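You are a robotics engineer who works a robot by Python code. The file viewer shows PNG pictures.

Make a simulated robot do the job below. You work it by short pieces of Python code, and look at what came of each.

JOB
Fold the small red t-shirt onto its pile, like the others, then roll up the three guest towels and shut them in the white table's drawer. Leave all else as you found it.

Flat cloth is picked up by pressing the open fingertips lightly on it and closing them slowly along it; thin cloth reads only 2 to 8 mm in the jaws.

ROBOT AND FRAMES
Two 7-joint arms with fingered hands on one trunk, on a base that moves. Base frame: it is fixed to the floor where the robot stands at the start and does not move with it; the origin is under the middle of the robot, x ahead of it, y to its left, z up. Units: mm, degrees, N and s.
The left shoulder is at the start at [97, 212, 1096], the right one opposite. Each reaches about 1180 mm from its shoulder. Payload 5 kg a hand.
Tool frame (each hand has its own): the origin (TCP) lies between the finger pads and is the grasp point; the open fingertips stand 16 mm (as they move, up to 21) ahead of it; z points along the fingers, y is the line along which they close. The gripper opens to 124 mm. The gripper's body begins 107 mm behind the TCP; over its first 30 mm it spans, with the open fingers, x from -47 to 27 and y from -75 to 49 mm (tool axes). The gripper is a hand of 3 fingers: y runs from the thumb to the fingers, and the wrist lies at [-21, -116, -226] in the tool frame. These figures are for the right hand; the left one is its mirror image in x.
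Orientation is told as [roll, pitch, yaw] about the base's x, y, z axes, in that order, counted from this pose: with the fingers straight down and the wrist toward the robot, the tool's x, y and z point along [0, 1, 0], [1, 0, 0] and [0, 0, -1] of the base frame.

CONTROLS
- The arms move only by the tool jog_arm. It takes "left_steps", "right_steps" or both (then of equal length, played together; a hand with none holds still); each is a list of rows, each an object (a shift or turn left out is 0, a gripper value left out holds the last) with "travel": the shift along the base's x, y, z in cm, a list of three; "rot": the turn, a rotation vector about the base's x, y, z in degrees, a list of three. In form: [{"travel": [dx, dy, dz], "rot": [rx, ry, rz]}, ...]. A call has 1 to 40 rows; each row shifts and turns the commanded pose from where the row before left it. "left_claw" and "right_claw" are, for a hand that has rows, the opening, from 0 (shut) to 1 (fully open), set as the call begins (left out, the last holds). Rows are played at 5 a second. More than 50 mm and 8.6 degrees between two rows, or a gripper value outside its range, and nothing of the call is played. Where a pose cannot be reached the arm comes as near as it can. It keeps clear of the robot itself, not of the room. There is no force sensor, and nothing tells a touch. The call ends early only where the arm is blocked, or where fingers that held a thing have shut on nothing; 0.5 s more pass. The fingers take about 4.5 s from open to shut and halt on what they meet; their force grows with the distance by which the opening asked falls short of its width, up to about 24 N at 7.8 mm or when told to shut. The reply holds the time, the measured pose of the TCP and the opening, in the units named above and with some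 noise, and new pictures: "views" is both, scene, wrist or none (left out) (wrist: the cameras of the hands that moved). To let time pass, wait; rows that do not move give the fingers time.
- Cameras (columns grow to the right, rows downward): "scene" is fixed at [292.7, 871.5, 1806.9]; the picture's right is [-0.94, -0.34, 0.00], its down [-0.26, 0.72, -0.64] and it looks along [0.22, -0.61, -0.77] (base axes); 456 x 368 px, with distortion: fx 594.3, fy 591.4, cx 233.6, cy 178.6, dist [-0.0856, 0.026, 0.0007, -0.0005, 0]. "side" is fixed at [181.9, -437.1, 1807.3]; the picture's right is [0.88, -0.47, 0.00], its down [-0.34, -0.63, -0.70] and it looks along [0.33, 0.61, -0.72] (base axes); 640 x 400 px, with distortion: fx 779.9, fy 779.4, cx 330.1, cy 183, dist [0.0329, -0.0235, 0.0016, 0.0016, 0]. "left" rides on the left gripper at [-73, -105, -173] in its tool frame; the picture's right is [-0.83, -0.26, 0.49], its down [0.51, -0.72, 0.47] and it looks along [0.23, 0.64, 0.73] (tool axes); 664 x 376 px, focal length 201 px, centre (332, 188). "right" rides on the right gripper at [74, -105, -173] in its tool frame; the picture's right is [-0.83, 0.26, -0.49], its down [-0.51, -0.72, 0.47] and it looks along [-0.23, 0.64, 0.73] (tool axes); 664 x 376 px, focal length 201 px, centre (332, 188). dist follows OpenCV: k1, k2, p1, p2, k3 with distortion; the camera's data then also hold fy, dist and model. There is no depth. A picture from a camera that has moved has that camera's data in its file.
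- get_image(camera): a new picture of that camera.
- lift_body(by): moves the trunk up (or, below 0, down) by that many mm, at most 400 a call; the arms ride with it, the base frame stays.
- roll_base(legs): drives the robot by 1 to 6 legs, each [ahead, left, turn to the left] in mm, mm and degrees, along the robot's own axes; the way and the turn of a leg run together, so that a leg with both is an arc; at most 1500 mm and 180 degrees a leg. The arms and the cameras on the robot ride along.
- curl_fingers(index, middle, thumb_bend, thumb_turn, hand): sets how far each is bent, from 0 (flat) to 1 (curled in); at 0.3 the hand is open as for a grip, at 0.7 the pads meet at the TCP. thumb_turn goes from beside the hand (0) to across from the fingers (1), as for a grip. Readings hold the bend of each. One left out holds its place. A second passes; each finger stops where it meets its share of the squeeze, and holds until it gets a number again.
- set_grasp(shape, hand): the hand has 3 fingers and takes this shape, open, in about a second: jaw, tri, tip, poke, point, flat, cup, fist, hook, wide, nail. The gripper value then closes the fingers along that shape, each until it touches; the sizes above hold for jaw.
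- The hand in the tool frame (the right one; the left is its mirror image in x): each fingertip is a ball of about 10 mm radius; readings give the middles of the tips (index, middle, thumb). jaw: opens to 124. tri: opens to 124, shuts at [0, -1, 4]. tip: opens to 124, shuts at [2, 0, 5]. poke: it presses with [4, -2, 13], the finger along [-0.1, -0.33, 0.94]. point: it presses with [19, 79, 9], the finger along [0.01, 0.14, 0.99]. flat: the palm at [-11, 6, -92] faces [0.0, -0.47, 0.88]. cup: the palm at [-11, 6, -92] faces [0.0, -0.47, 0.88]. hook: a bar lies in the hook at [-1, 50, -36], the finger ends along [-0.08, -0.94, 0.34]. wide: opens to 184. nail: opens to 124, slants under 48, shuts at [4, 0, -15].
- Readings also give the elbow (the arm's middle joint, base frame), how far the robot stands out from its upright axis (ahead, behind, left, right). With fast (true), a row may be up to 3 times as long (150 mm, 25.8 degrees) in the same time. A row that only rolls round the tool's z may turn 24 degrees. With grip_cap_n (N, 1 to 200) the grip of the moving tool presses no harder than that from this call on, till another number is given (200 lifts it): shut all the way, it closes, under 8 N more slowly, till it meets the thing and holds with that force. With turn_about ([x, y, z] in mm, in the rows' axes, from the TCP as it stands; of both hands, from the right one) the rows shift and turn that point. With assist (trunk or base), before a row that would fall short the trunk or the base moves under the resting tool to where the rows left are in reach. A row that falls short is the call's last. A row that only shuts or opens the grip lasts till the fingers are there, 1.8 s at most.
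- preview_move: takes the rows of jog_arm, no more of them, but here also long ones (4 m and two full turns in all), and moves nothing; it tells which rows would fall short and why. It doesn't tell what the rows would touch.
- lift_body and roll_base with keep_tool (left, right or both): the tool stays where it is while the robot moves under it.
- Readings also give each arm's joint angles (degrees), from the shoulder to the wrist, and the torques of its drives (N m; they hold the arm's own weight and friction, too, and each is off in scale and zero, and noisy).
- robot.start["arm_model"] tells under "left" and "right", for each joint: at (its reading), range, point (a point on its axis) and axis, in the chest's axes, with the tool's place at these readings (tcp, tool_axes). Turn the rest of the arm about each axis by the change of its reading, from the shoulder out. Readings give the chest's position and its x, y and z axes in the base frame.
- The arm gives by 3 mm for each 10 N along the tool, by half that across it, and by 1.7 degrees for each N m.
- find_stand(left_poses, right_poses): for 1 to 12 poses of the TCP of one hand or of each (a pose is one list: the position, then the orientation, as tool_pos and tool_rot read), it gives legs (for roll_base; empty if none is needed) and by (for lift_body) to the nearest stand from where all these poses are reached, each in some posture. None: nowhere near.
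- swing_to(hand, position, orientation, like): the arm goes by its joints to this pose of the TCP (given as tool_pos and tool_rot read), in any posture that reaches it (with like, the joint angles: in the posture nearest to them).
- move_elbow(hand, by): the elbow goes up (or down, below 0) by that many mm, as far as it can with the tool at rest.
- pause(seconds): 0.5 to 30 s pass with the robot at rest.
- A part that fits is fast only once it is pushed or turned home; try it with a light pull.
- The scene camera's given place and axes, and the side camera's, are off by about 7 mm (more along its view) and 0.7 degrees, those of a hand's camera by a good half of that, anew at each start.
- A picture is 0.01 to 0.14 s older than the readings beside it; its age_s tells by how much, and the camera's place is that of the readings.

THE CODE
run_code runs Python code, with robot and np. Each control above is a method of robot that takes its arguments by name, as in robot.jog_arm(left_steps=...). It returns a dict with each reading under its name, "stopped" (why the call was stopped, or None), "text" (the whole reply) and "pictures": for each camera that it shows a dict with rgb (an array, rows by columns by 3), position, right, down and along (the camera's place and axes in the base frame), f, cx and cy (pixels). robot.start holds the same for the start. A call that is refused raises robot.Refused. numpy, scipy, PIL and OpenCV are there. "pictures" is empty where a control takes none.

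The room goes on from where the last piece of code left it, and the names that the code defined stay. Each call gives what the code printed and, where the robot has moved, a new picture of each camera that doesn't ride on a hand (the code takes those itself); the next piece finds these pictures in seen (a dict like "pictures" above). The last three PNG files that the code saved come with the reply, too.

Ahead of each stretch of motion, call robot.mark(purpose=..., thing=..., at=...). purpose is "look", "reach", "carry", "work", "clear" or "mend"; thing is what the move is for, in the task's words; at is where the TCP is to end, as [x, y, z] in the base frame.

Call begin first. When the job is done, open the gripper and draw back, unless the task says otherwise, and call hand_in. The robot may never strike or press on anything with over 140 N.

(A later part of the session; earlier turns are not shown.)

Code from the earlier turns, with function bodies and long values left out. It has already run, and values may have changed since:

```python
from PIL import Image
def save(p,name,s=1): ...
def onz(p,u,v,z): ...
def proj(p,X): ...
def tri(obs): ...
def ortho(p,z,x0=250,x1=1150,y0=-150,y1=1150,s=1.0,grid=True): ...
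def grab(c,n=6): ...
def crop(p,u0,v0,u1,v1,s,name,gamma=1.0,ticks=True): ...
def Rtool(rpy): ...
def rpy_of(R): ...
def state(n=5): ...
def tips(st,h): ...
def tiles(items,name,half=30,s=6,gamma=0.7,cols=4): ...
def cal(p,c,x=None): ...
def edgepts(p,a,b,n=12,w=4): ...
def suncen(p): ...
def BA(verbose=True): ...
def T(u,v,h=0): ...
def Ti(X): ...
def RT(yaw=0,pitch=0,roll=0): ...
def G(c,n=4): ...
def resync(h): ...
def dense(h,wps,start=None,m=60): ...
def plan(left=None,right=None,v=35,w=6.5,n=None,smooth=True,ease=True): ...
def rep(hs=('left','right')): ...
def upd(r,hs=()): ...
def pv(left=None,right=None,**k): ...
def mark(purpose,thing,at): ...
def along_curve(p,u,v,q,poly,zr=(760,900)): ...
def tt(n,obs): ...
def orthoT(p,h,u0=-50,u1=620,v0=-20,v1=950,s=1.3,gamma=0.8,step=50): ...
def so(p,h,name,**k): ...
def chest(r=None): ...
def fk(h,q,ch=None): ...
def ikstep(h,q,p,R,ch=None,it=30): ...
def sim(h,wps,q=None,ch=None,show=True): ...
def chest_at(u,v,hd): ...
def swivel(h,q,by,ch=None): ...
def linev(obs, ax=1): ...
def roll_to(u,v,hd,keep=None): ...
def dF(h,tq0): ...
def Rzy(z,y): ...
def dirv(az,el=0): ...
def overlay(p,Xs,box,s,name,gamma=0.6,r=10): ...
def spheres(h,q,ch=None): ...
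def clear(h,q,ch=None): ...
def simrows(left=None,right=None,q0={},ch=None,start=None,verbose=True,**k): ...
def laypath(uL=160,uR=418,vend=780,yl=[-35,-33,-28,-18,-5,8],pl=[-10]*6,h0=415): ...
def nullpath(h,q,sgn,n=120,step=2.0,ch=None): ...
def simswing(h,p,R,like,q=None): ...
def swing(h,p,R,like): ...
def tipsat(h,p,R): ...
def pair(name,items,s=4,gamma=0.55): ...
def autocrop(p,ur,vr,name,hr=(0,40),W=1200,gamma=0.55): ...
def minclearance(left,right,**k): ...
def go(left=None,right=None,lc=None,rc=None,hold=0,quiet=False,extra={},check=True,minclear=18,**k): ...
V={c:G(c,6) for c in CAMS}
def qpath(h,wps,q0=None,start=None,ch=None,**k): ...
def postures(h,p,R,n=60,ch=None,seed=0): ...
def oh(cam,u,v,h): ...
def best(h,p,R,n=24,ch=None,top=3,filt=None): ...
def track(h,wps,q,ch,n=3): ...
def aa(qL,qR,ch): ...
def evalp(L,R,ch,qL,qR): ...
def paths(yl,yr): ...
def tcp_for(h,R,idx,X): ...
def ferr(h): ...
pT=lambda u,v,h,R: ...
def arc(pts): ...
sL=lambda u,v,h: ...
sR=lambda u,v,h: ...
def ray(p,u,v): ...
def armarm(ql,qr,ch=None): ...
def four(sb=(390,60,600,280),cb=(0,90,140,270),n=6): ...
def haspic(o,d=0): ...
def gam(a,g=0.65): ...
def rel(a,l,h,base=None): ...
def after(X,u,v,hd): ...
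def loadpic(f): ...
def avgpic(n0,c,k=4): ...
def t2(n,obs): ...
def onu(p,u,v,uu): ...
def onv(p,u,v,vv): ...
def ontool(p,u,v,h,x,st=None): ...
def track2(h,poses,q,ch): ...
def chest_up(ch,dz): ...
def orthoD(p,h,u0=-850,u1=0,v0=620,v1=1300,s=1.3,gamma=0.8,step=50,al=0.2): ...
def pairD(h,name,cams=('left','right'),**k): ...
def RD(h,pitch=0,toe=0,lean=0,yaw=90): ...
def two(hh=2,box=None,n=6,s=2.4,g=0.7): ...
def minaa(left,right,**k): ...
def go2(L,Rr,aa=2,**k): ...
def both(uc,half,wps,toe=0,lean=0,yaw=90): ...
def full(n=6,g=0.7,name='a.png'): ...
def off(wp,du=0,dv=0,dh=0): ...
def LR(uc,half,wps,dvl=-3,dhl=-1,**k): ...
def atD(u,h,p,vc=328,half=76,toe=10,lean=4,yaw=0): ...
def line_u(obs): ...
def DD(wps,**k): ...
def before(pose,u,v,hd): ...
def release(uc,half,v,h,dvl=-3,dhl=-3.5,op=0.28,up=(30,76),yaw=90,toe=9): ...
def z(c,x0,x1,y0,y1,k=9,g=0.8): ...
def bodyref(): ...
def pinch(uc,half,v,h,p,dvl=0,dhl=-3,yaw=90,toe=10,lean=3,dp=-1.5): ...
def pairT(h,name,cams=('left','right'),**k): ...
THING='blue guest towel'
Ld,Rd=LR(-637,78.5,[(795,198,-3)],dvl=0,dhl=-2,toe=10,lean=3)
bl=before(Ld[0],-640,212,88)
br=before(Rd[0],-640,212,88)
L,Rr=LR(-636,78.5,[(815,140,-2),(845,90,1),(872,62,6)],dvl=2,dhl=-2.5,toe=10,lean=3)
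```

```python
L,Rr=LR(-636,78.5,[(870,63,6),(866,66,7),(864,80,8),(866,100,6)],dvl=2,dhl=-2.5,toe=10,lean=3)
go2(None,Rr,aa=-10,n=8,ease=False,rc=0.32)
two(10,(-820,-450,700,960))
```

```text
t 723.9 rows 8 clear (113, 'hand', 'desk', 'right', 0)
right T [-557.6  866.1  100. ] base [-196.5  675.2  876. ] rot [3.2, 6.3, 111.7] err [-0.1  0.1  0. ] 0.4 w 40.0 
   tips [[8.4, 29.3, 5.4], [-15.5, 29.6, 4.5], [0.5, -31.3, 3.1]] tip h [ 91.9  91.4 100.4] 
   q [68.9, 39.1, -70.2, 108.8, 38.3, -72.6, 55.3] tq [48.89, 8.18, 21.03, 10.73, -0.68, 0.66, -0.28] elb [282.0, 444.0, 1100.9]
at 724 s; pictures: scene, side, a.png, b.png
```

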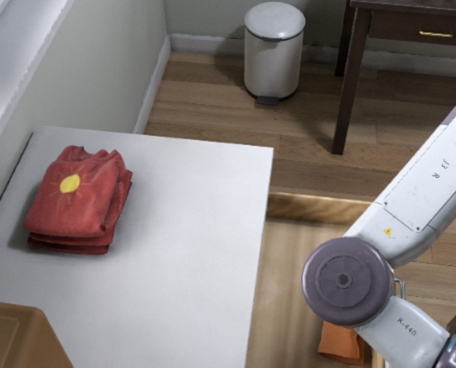

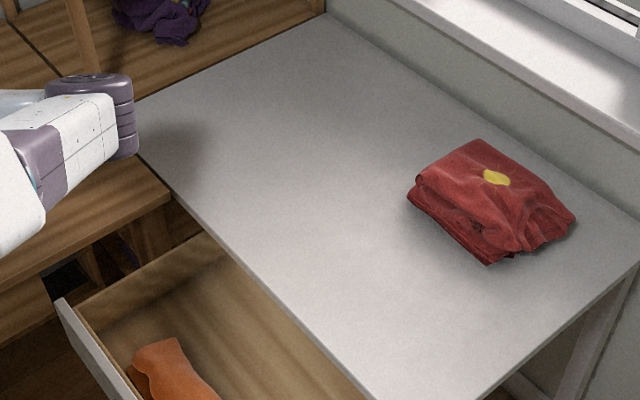

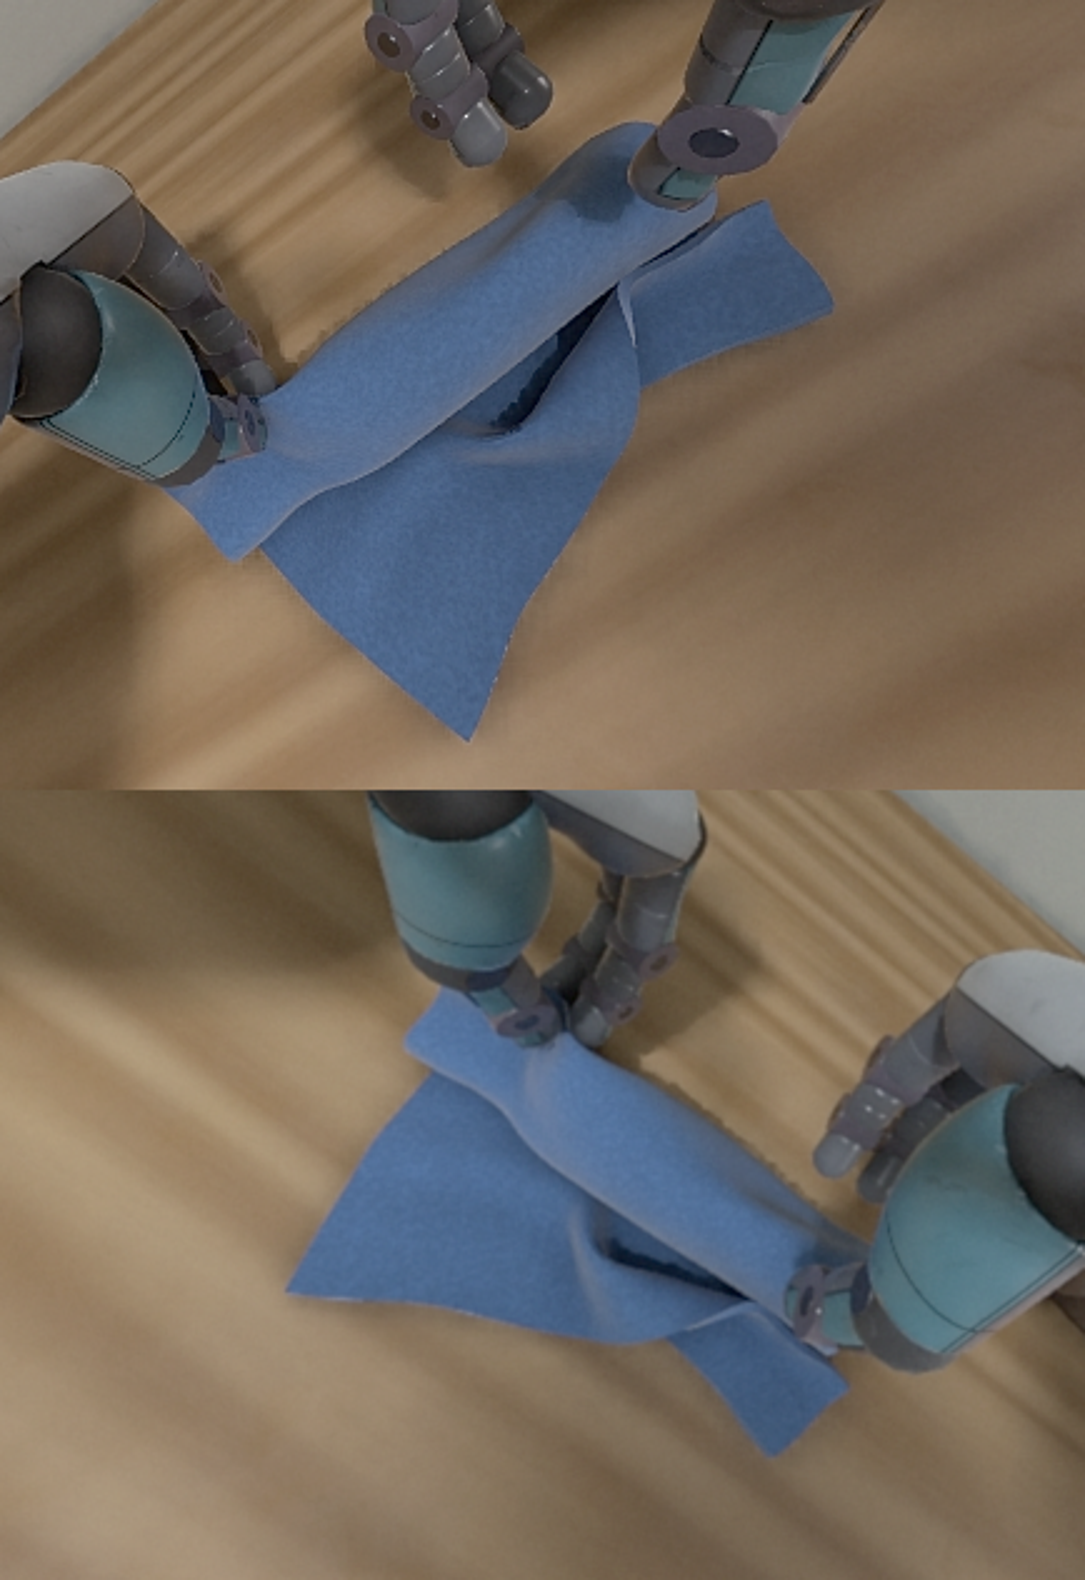

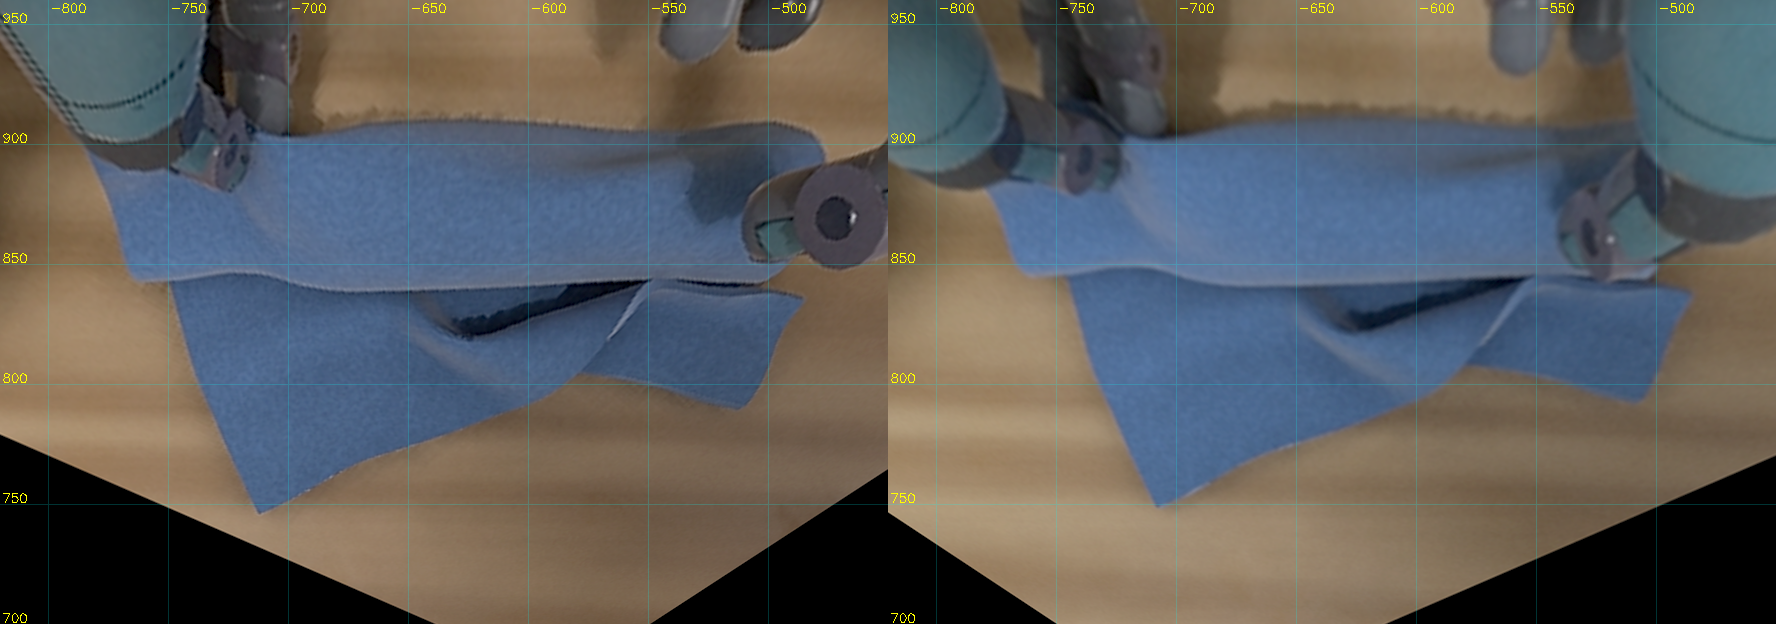

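```python
L,Rr=LR(-633,78.5,[(873,78,-20),(872,55,-35),(857,46,-35),(815,43,-33),(788,38,-24)],toe=10,lean=3)
mark('mend',THING,Rr[-1][0])
go2(None,Rr,aa=-10,v=14,w=8)
two(10,(-820,-450,700,960))
```

```text
t 727.0 rows 13 clear (65, 'wrist', 'towels', 'right', 6)
right T [-554.8  787.7   39.5] base [-177.7  599.   815.5] rot [3.3, -24.0, 111.8] err [-0.2 -0.4  1.5] 0.3 w 40.6 
   tips [[8.4, 29.3, 5.4], [-15.5, 29.6, 4.5], [-0.3, -29.6, 3.2]] tip h [46.9 46.6 24.5] 
   q [43.8, 46.2, -68.6, 121.2, -15.4, -56.1, 75.9] tq [24.82, 18.08, 11.75, 13.68, -0.16, -0.22, -0.47] elb [351.1, 309.0, 1022.0]
at 727 s; pictures: scene, side, a.png, b.png
```

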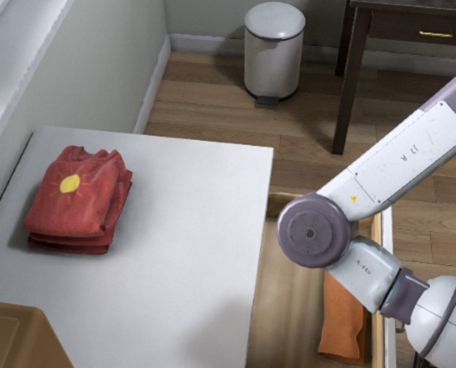

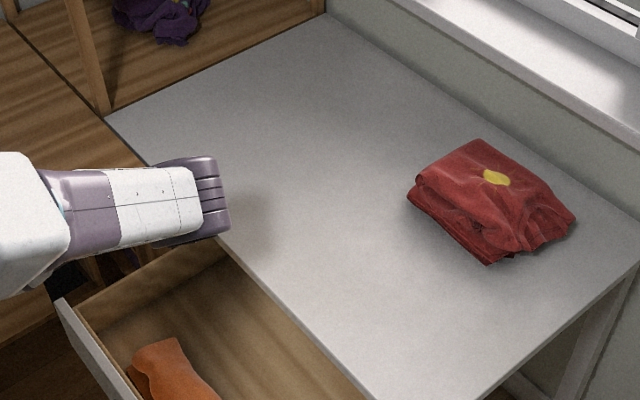

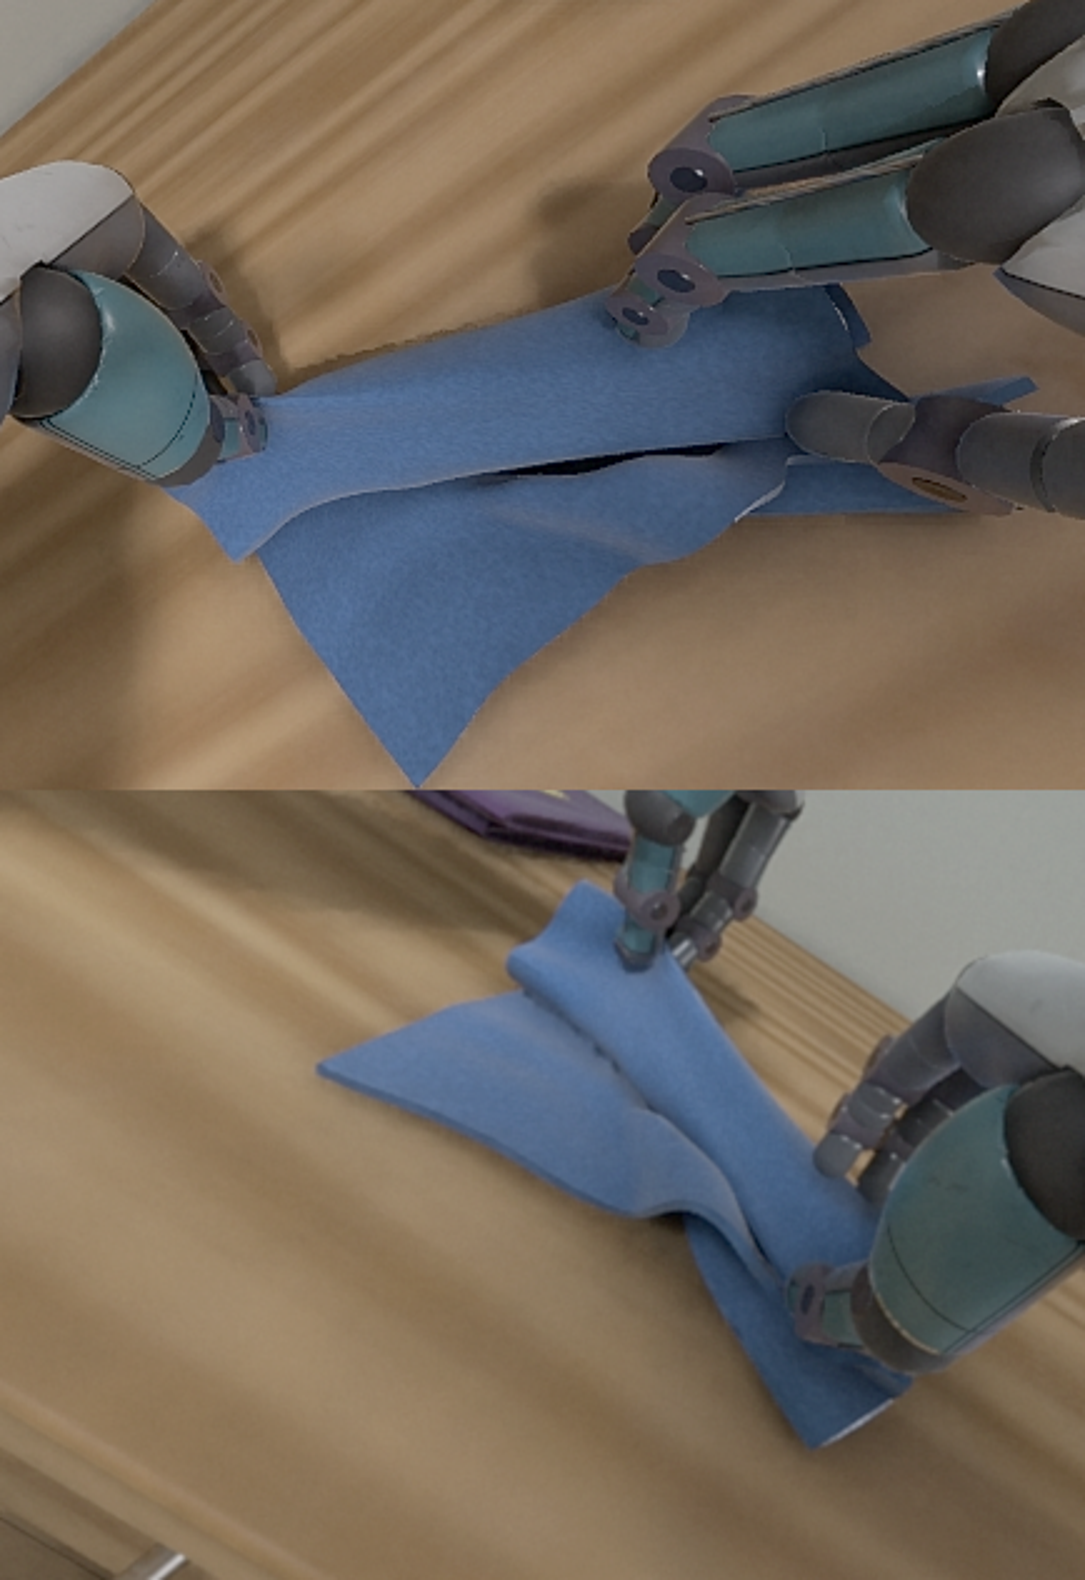

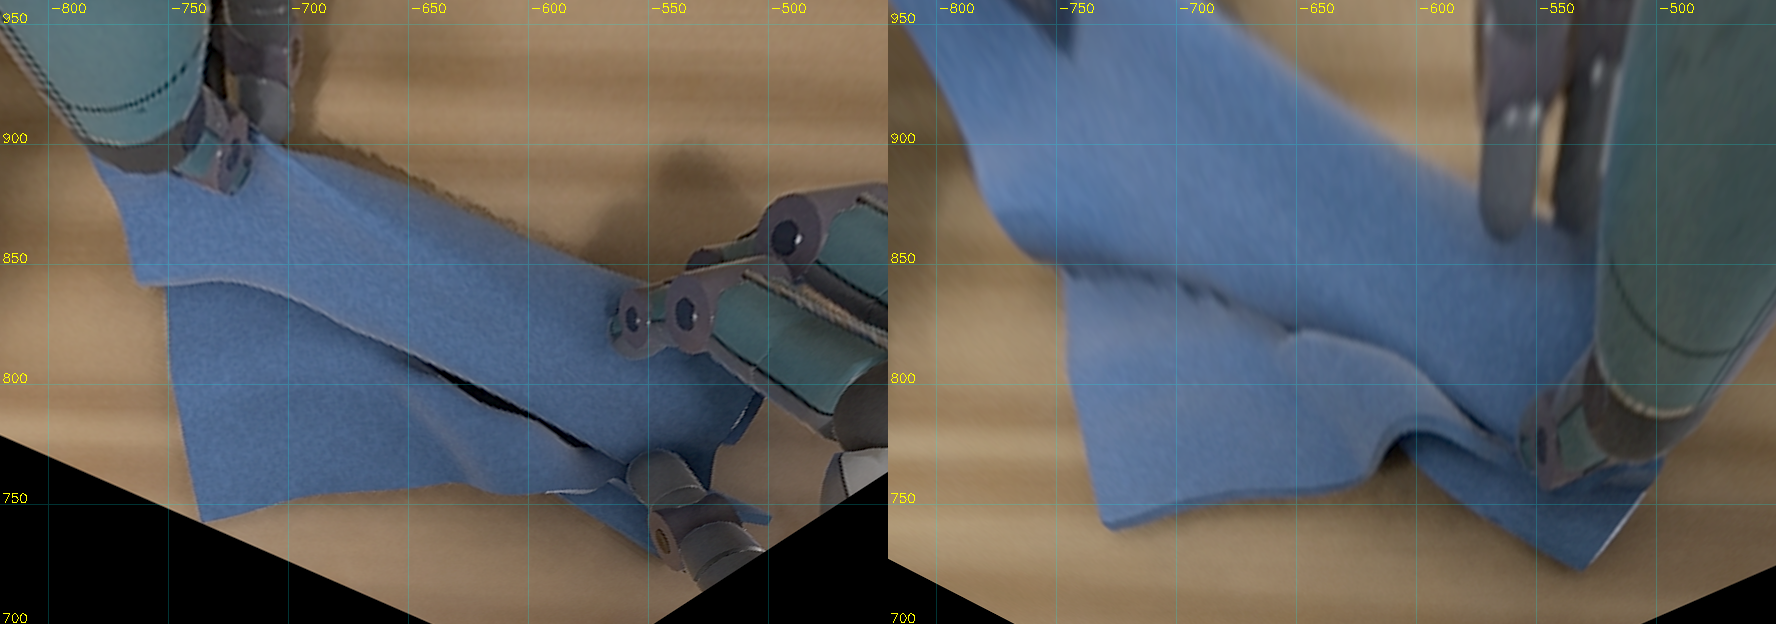

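```python
Rr=[(T(-553,792,58),RD('right',-15,10,3,85)),(T(-543,822,72),RD('right',6,10,3,72))]
mark('mend',THING,Rr[-1][0])
go2(None,Rr,aa=-10,v=16,w=8,rc=0.3)
two(20,(-820,-420,700,960))
```

```text
t 728.9 rows 6 clear (103, 'hand', 'desk', 'right', 0)
right T [-542.7  821.9   71.7] base [-172.9  635.   847.7] rot [3.2, 6.1, 94.1] err [ 0.3  0.  -0.3] 0.3 w 35.3 
   tips [[8.8, 28.3, 5.4], [-16.1, 27.4, 4.9], [-0.4, -30.1, 3.2]] tip h [63.8 63.  71.7] 
   q [56.4, 37.6, -61.8, 114.5, 24.8, -84.7, 69.6] tq [43.35, 9.94, 17.97, 13.99, -0.93, 0.61, -0.25] elb [280.9, 393.0, 1037.1]
at 729 s; pictures: scene, side, a.png, b.png
```

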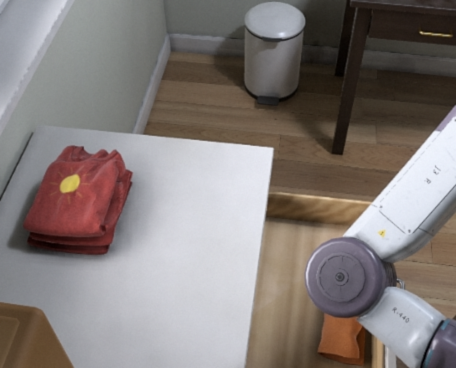

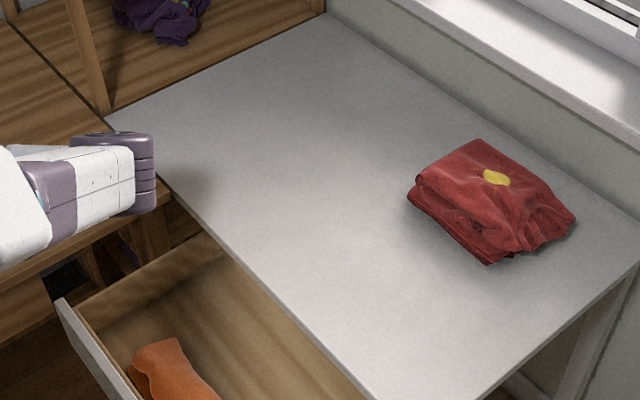

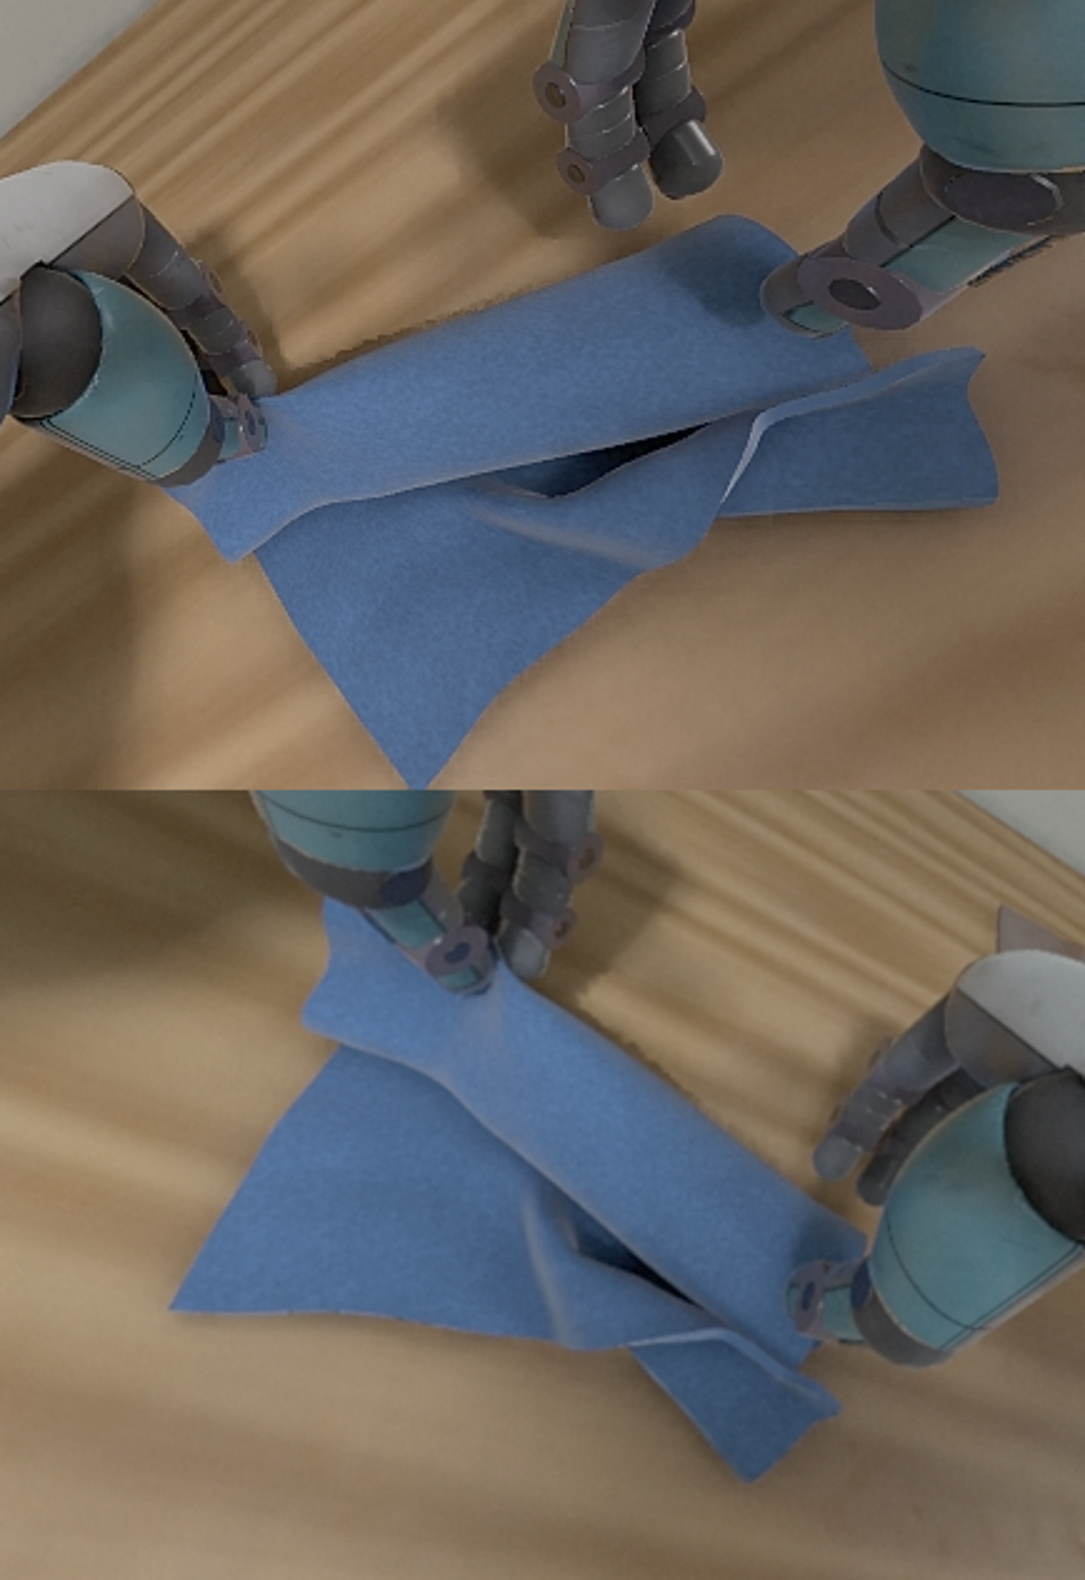

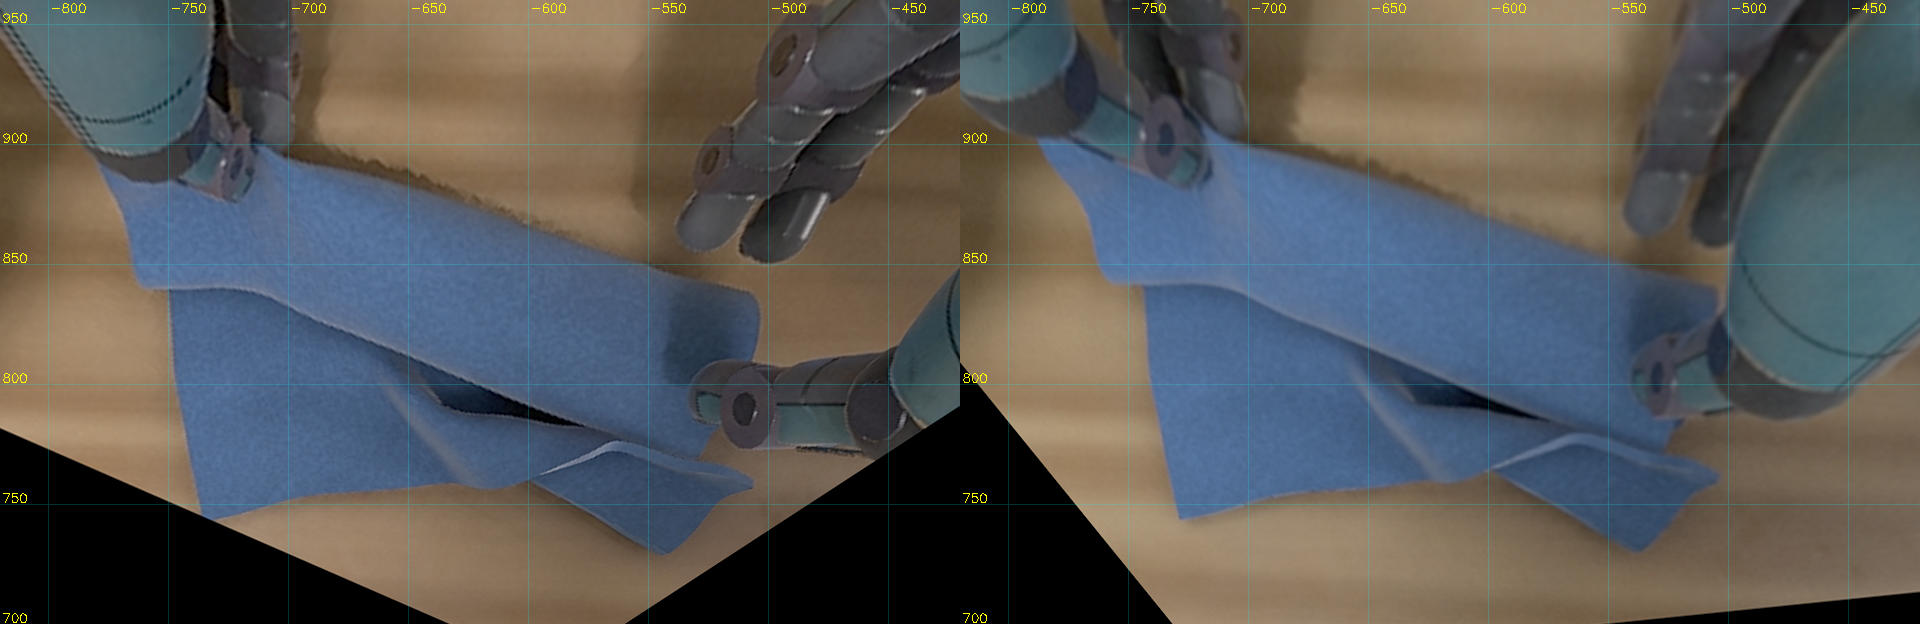

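```python
e=np.array([np.cos(np.radians(82)),np.sin(np.radians(82))])
p=np.array([-557,838.])
Rr=[(T(-552,836,52),RD('right',9,10,3,72)),(T(p[0],p[1],26),RD('right',9,10,3,72))]
go2(None,Rr,aa=-10,v=16,w=8,quiet=True)
Rr=[(T(*(p-d*e),25.2),RD('right',6.5,10,3,72)) for d in (0,2,4,5.5,7,8)]
go2(None,Rr,aa=-10,rc=0,n=6,ease=False,hold=2)
L=[(T(-714,868,80),RD('left',3,10,3,88)),(T(-714,835,150),RD('left',0,10,3,90)),(T(-714,800,200),RD('left',0,10,3,90))]
Rr=[(T(-559,832,62),RD('right',5,10,3,78)),(T(-558,818,140),RD('right',0,10,3,86)),(T(-557,800,190),RD('right',0,10,3,90))]
go2(L,Rr,aa=-10,v=22)
full()
```

```text
arm-arm (-17, 'cam', 'cam')
Traceback (most recent call last):
  File "code321", line 4, in <module>
    go2(None,Rr,aa=-10,v=16,w=8,quiet=True)
    ~~~^^^^^^^^^^^^^^^^^^^^^^^^^^^^^^^^^^^^
  File "code203", line 14, in go2
    if m[0]<aa: print('arm-arm',m);raise RuntimeError('arm-arm')
                                   ^^^^^^^^^^^^^^^^^^^^^^^^^^^^^
RuntimeError: arm-arm
at 729 s; pictures: none, as the robot has not moved
```

```python
for yw,ln in [(76,3),(80,3),(78,5),(82,4)]:
    Rr=[(T(-552,836,52),RD('right',9,10,ln,yw)),(T(p[0],p[1],26),RD('right',9,10,ln,yw))]
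    print(yw,ln,minaa(None,Rr,v=16,w=8))
```

```text
76 3 (-11, 'cam', 'cam')
80 3 (-5, 'cam', 'cam')
78 5 (-2, 'cam', 'cam')
82 4 (0, 'cam', 'cam')
at 729 s; pictures: none, as the robot has not moved
```

```python
e=np.array([np.cos(np.radians(88)),np.sin(np.radians(88))])
p=np.array([-556,839.])
Rr=[(T(-552,836,52),RD('right',9,10,4.5,79)),(T(p[0],p[1],26),RD('right',9,10,4.5,79))]
go2(None,Rr,aa=-10,v=16,w=8,quiet=True)
Rr=[(T(*(p-d*e),25.2),RD('right',6.5,10,4.5,79)) for d in (0,2,4,5.5,7,8)]
go2(None,Rr,aa=-10,rc=0,n=6,ease=False,hold=2)
L=[(T(-714,868,80),RD('left',3,10,3,88)),(T(-714,835,150),RD('left',0,10,3,90)),(T(-714,800,200),RD('left',0,10,3,90))]
Rr=[(T(-558,832,62),RD('right',5,10,4,82)),(T(-558,818,140),RD('right',0,10,3,88)),(T(-557,800,190),RD('right',0,10,3,90))]
go2(L,Rr,aa=-10,v=22)
full()
```

```text
t 732.5 rows 8 clear (73, 'hand', 'desk', 'right', 0)
right T [-556.5  831.3   28.4] base [-188.3  641.3  804.4] rot [4.7, 6.8, 101.0] err [-0.3  0.2  3.2] 0.4 w 4.3 
   tips [[7.6, 1.7, 5.0], [-14.7, 2.3, 3.4], [1.5, -24.2, 3.1]] tip h [23.9 23.6 28.3] 
   q [55.6, 36.7, -63.6, 109.2, 26.0, -75.9, 63.6] tq [37.77, 12.47, 15.56, 11.0, -0.52, -0.02, -0.38] elb [274.8, 389.9, 1029.0]
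t 736.0 rows 10 clear (83, 'hand', 'desk', 'right', 0)
left T [-712.7  800.7  201.8] base [-334.9  579.3  977.8] rot [-2.7, 0.0, 91.5] err [1.2 0.9 1.8] 0.5 w 5.3 
   tips [[-7.7, 14.5, 5.3], [15.1, 17.0, 2.8], [3.4, -4.1, 2.1]] tip h [196.9 198.3 199.5] 
   q [55.2, 43.3, -49.5, 128.6, 31.7, -87.8, 55.0] tq [24.25, 6.96, 17.39, 8.21, -0.49, 1.02, 0.17] elb [-701.0, 211.2, 1062.0]
right T [-556.8  800.6  190. ] base [-182.3  611.2  966. ] rot [2.9, 0.1, 111.6] err [0.1 0.6 0. ] 0.3 w 0.0 
   tips [[8.7, 2.6, 5.0], [-13.8, 1.4, 5.4], [2.1, -21.7, 4.0]] tip h [185.4 183.9 186.1] 
   q [63.4, 42.4, -60.5, 125.7, 33.3, -82.9, 57.9] tq [41.92, 11.1, 19.55, 10.19, -0.76, 0.88, -0.23] elb [311.1, 415.2, 1091.1]
at 737 s; pictures: scene, side, a.png
```

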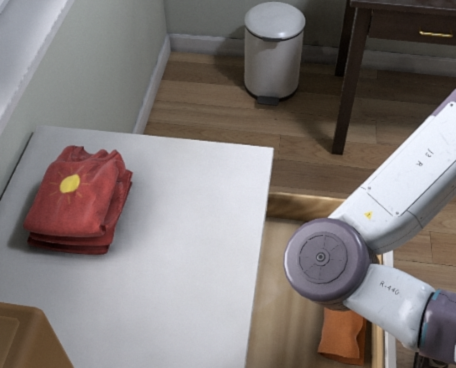

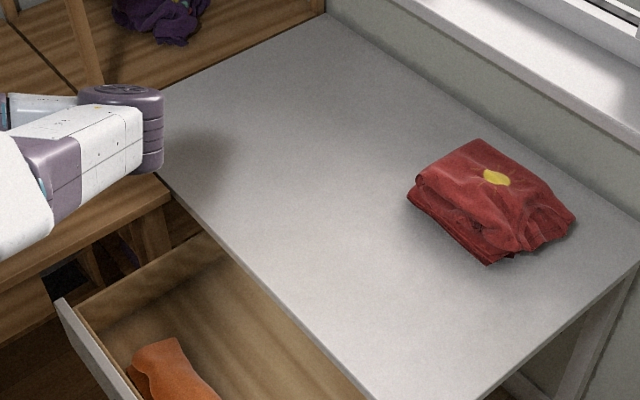

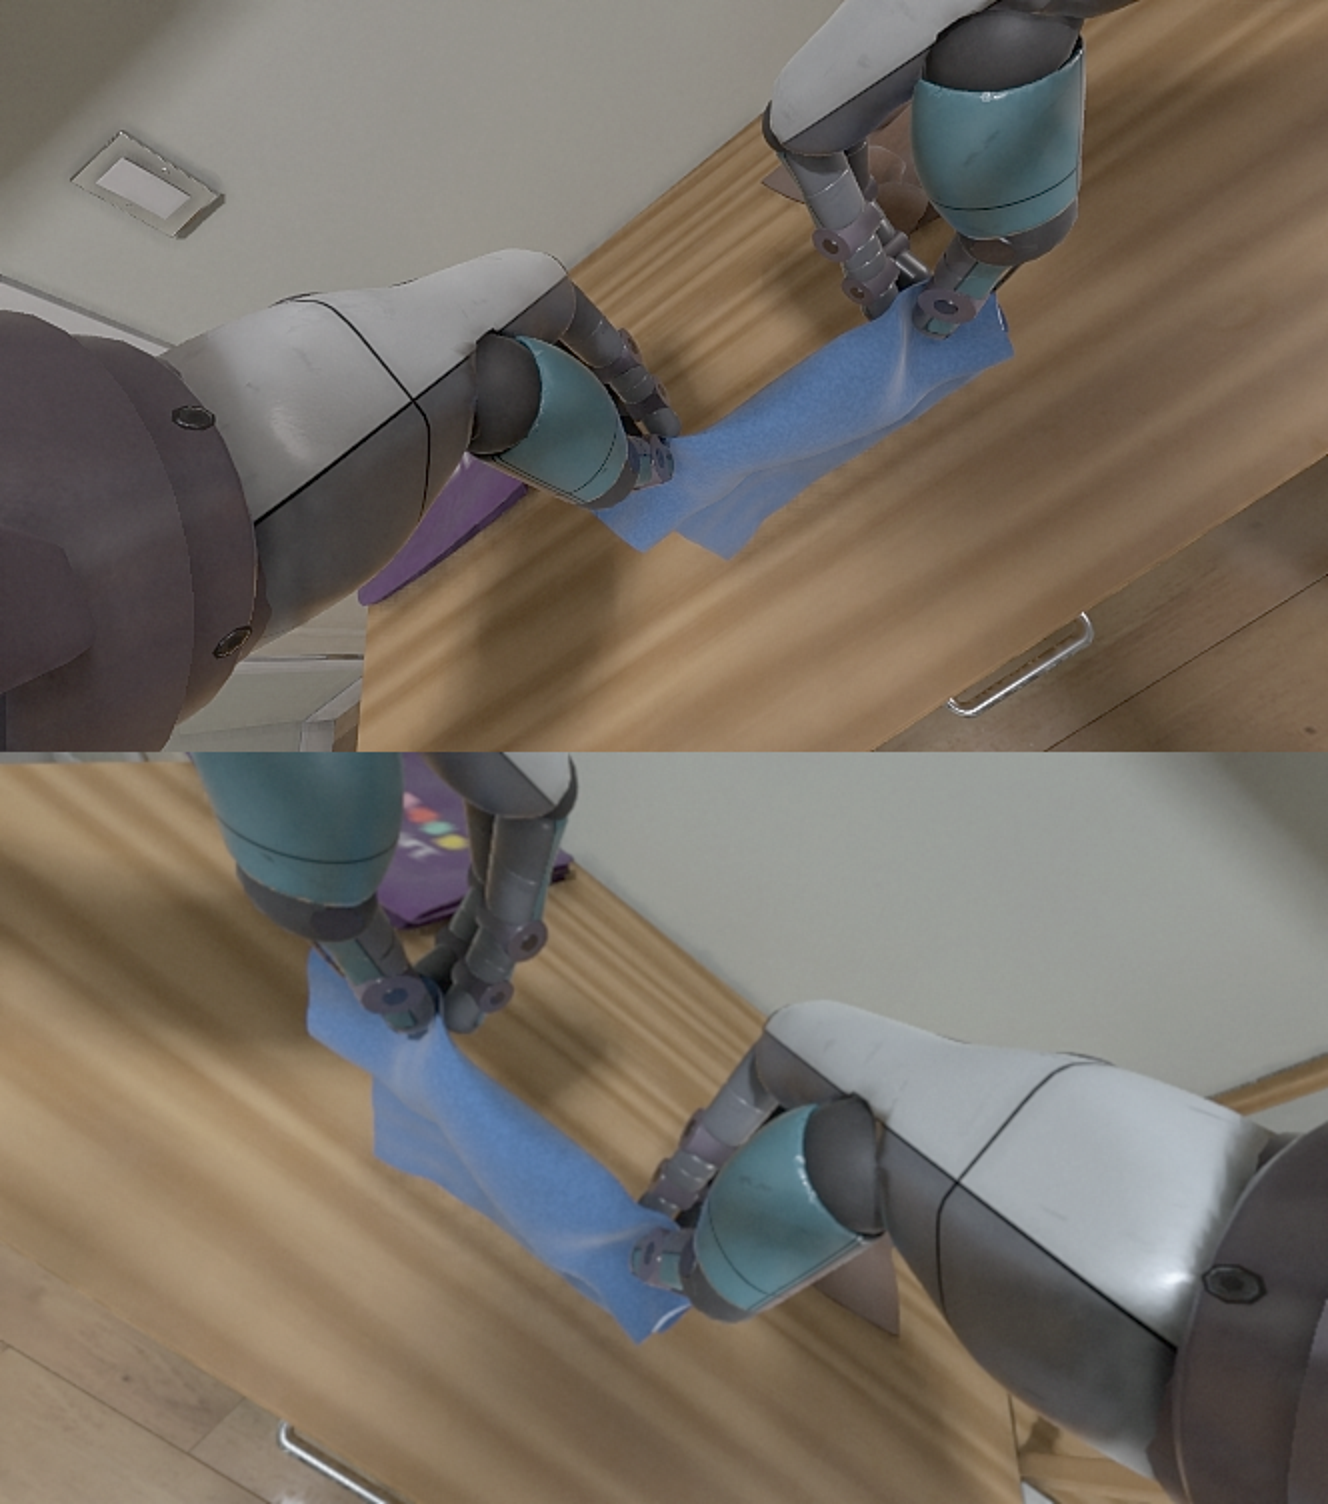

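```python
L,Rr=LR(-636,78.5,[(812,172,0),(868,120,1),(925,74,4),(955,56,7)],dvl=3,dhl=2,toe=10,lean=3)
L[0]=(L[0][0]+[0,0,7],L[0][1]);L[1]=(L[1][0]+[0,0,5],L[1][1]);L[3]=(L[3][0]+[0,0,-4],L[3][1])
mark('mend',THING,Rr[-1][0])
go2(L,Rr,aa=-10,v=22)
two(8,(-820,-450,740,1020))
```

```text
t 739.9 rows 12 clear (103, 'hand', 'desk', 'left', 11)
left T [-712.6  958.1   54.7] base [-367.1  733.4  830.7] rot [-3.1, 6.9, 91.8] err [1.9 0.5 0.7] 0.1 w 5.3 
   tips [[-7.7, 14.5, 5.3], [15.1, 17.0, 2.8], [3.4, -4.1, 2.1]] tip h [48.1 49.1 52.9] 
   q [58.4, 32.5, -52.8, 93.6, 34.4, -71.7, 40.7] tq [31.82, 4.36, 19.68, 12.41, -0.27, 1.07, 0.12] elb [-634.0, 271.0, 1035.0]
right T [-557.4  955.1   56. ] base [-214.6  762.3  832. ] rot [3.1, 6.9, 111.8] err [0.1 0.1 0. ] 0.2 w 0.0 
   tips [[7.3, 2.3, 5.0], [-14.3, 2.3, 4.3], [2.1, -21.7, 4.0]] tip h [51.2 50.7 54.8] 
   q [66.1, 30.8, -63.9, 91.3, 38.3, -68.0, 43.3] tq [53.91, 8.43, 20.11, 12.76, -0.4, 0.9, -0.27] elb [220.9, 452.0, 1067.0]
at 740 s; pictures: scene, side, a.png, b.png
```

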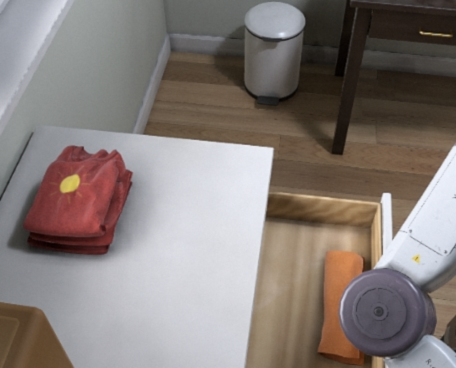

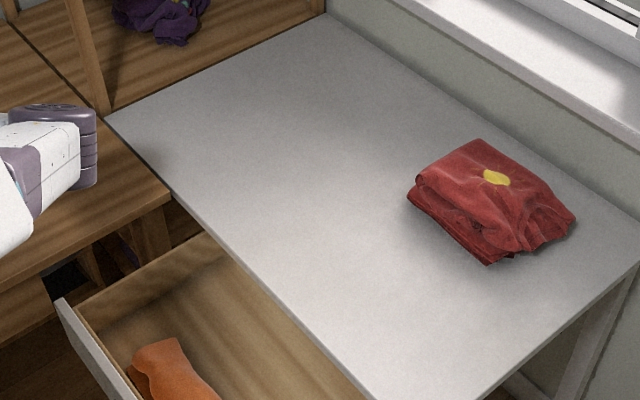

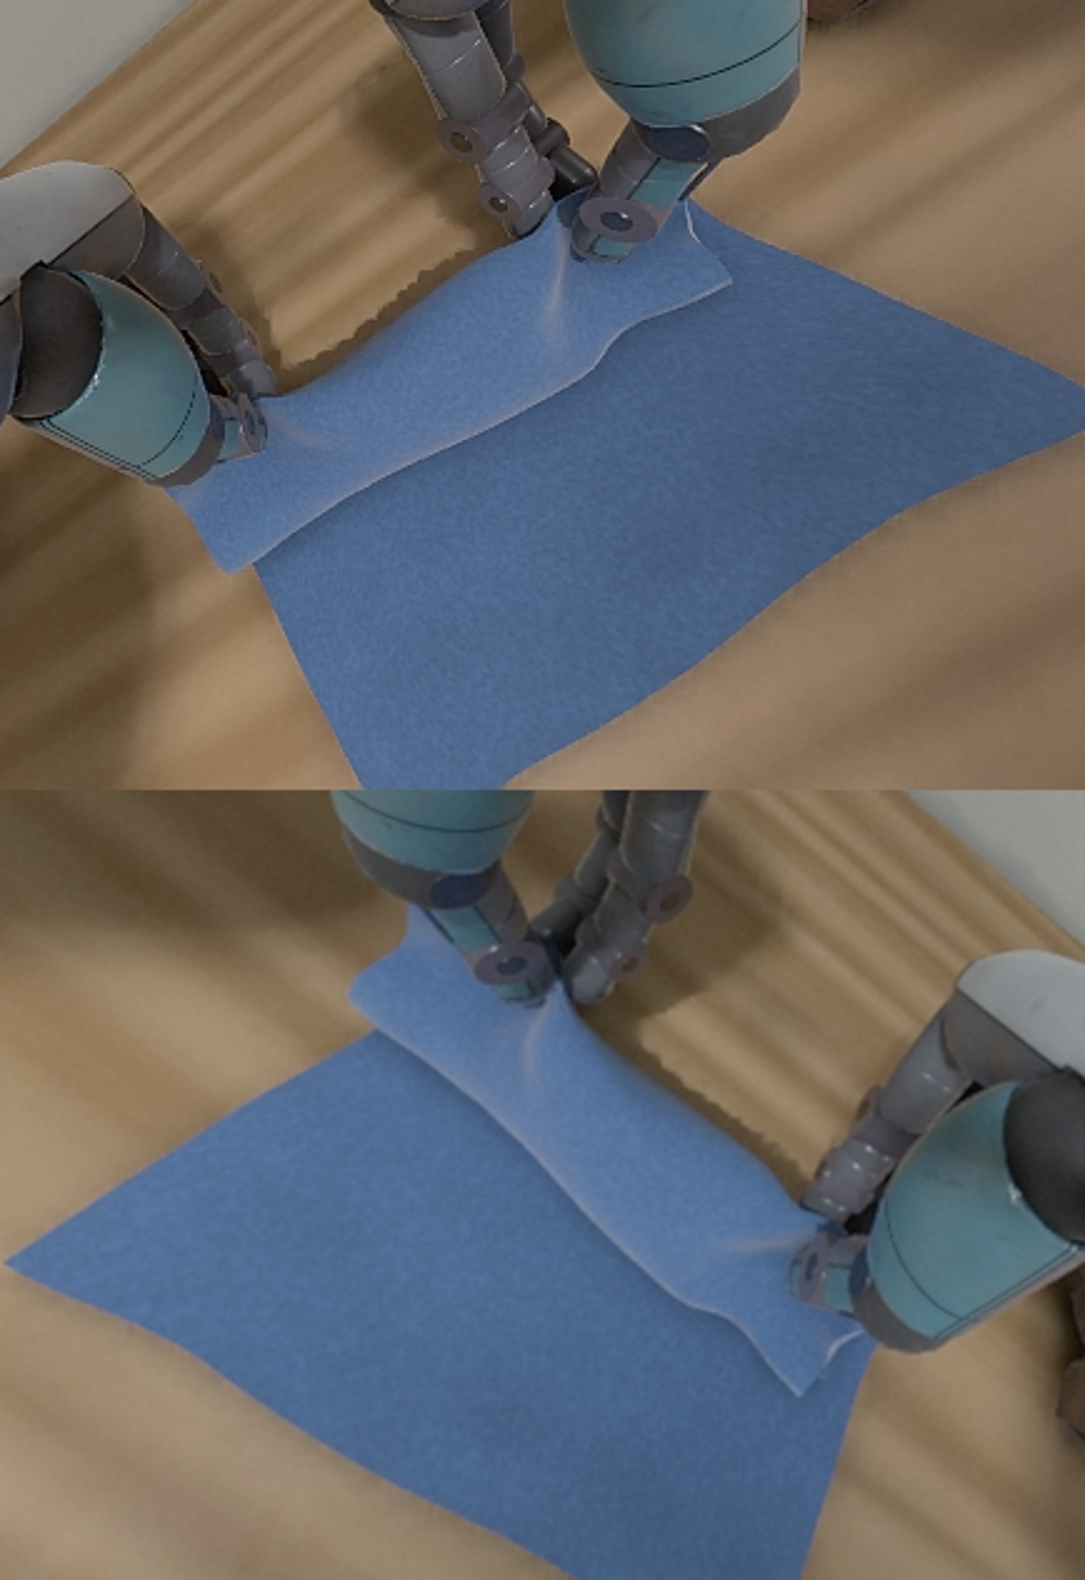

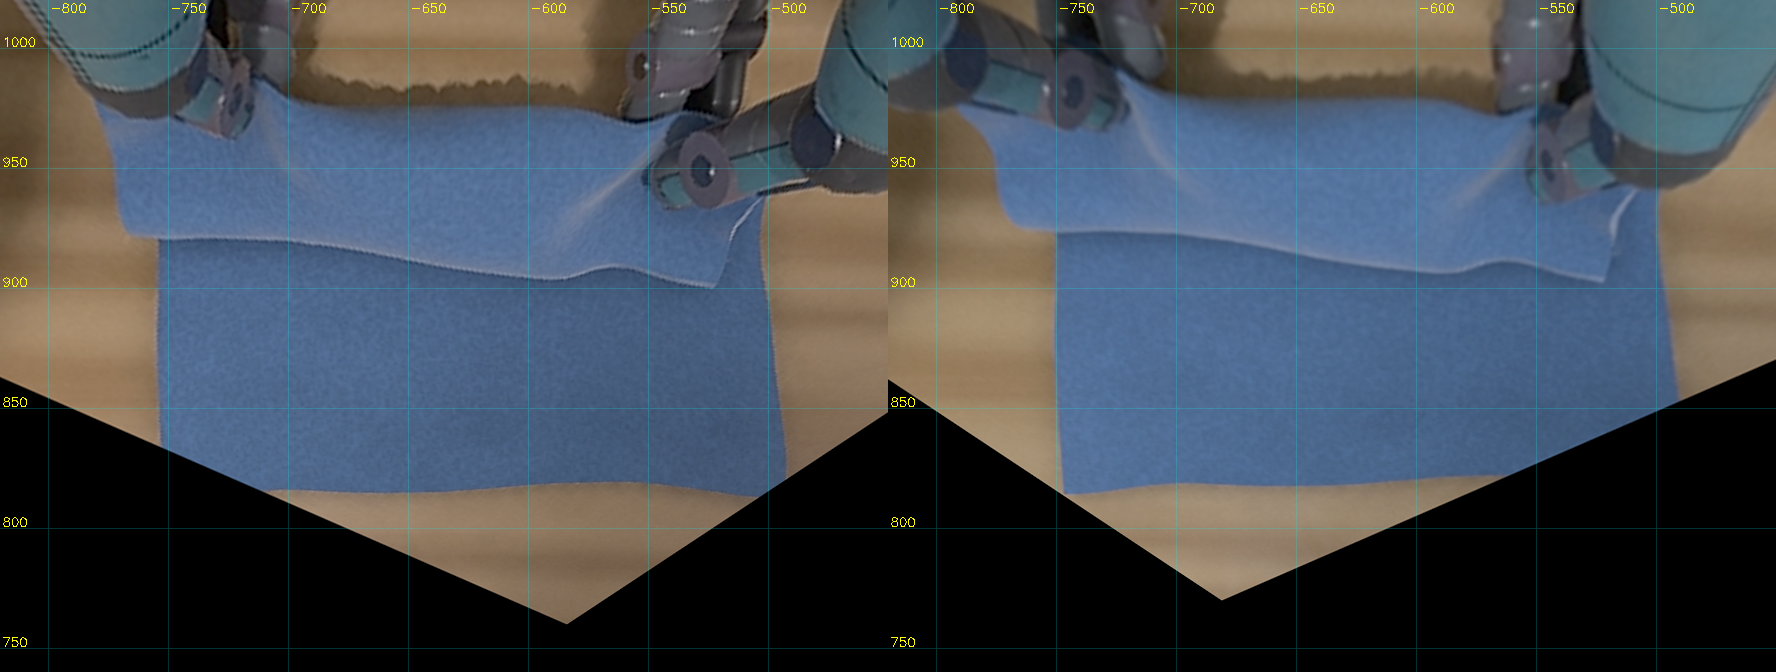

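```python
L,Rr=LR(-636,78.5,[(960,55,7),(966,55,7),(970,58,7),(972,64,7)],dvl=0,dhl=-2,toe=10,lean=3)
go2(L,Rr,aa=-10,n=5,ease=False,lc=0.27,rc=0.27,quiet=True)
L,Rr=LR(-630,79,[(965,88,5),(905,88,1)],dvl=-3,dhl=-2.5,toe=10,lean=2.6)
L2,R2=LR(-624.5,80,[(856,55,-2)],dvl=-4,dhl=-2.5,toe=10,lean=2.3)
mark('reach',THING,R2[-1][0])
go2(L+L2,Rr+R2,aa=-10,v=20)
two(8,(-820,-450,760,1040))
```

```text
t 743.8 rows 9 clear (107, 'hand', 'desk', 'left', 8)
left T [-703.7  852.1   53.4] base [-336.7  631.5  829.4] rot [-2.5, -2.3, 91.9] err [0.7 0.3 0.9] 0.4 w 33.8 
   tips [[-9.1, 27.1, 5.3], [15.2, 25.8, 4.3], [0.0, -26.4, 3.3]] tip h [49.6 49.5 49. ] 
   q [48.0, 39.4, -54.4, 113.5, 19.2, -70.9, 53.3] tq [25.27, 6.38, 18.35, 12.94, -0.41, 0.92, 0.06] elb [-670.0, 189.2, 1013.0]
right T [-544.2  856.4   55.1] base [-181.4  668.4  831.1] rot [2.2, -1.6, 111.7] err [0.2 0.4 0.1] 0.4 w 35.0 
   tips [[8.1, 26.3, 5.3], [-15.0, 27.3, 4.9], [-0.2, -27.9, 3.0]] tip h [50.9 50.4 51.3] 
   q [57.2, 40.2, -64.5, 110.9, 23.8, -66.9, 54.8] tq [44.25, 11.41, 19.28, 12.99, -0.74, 0.71, -0.31] elb [299.0, 390.9, 1050.1]
at 744 s; pictures: scene, side, a.png, b.png
```

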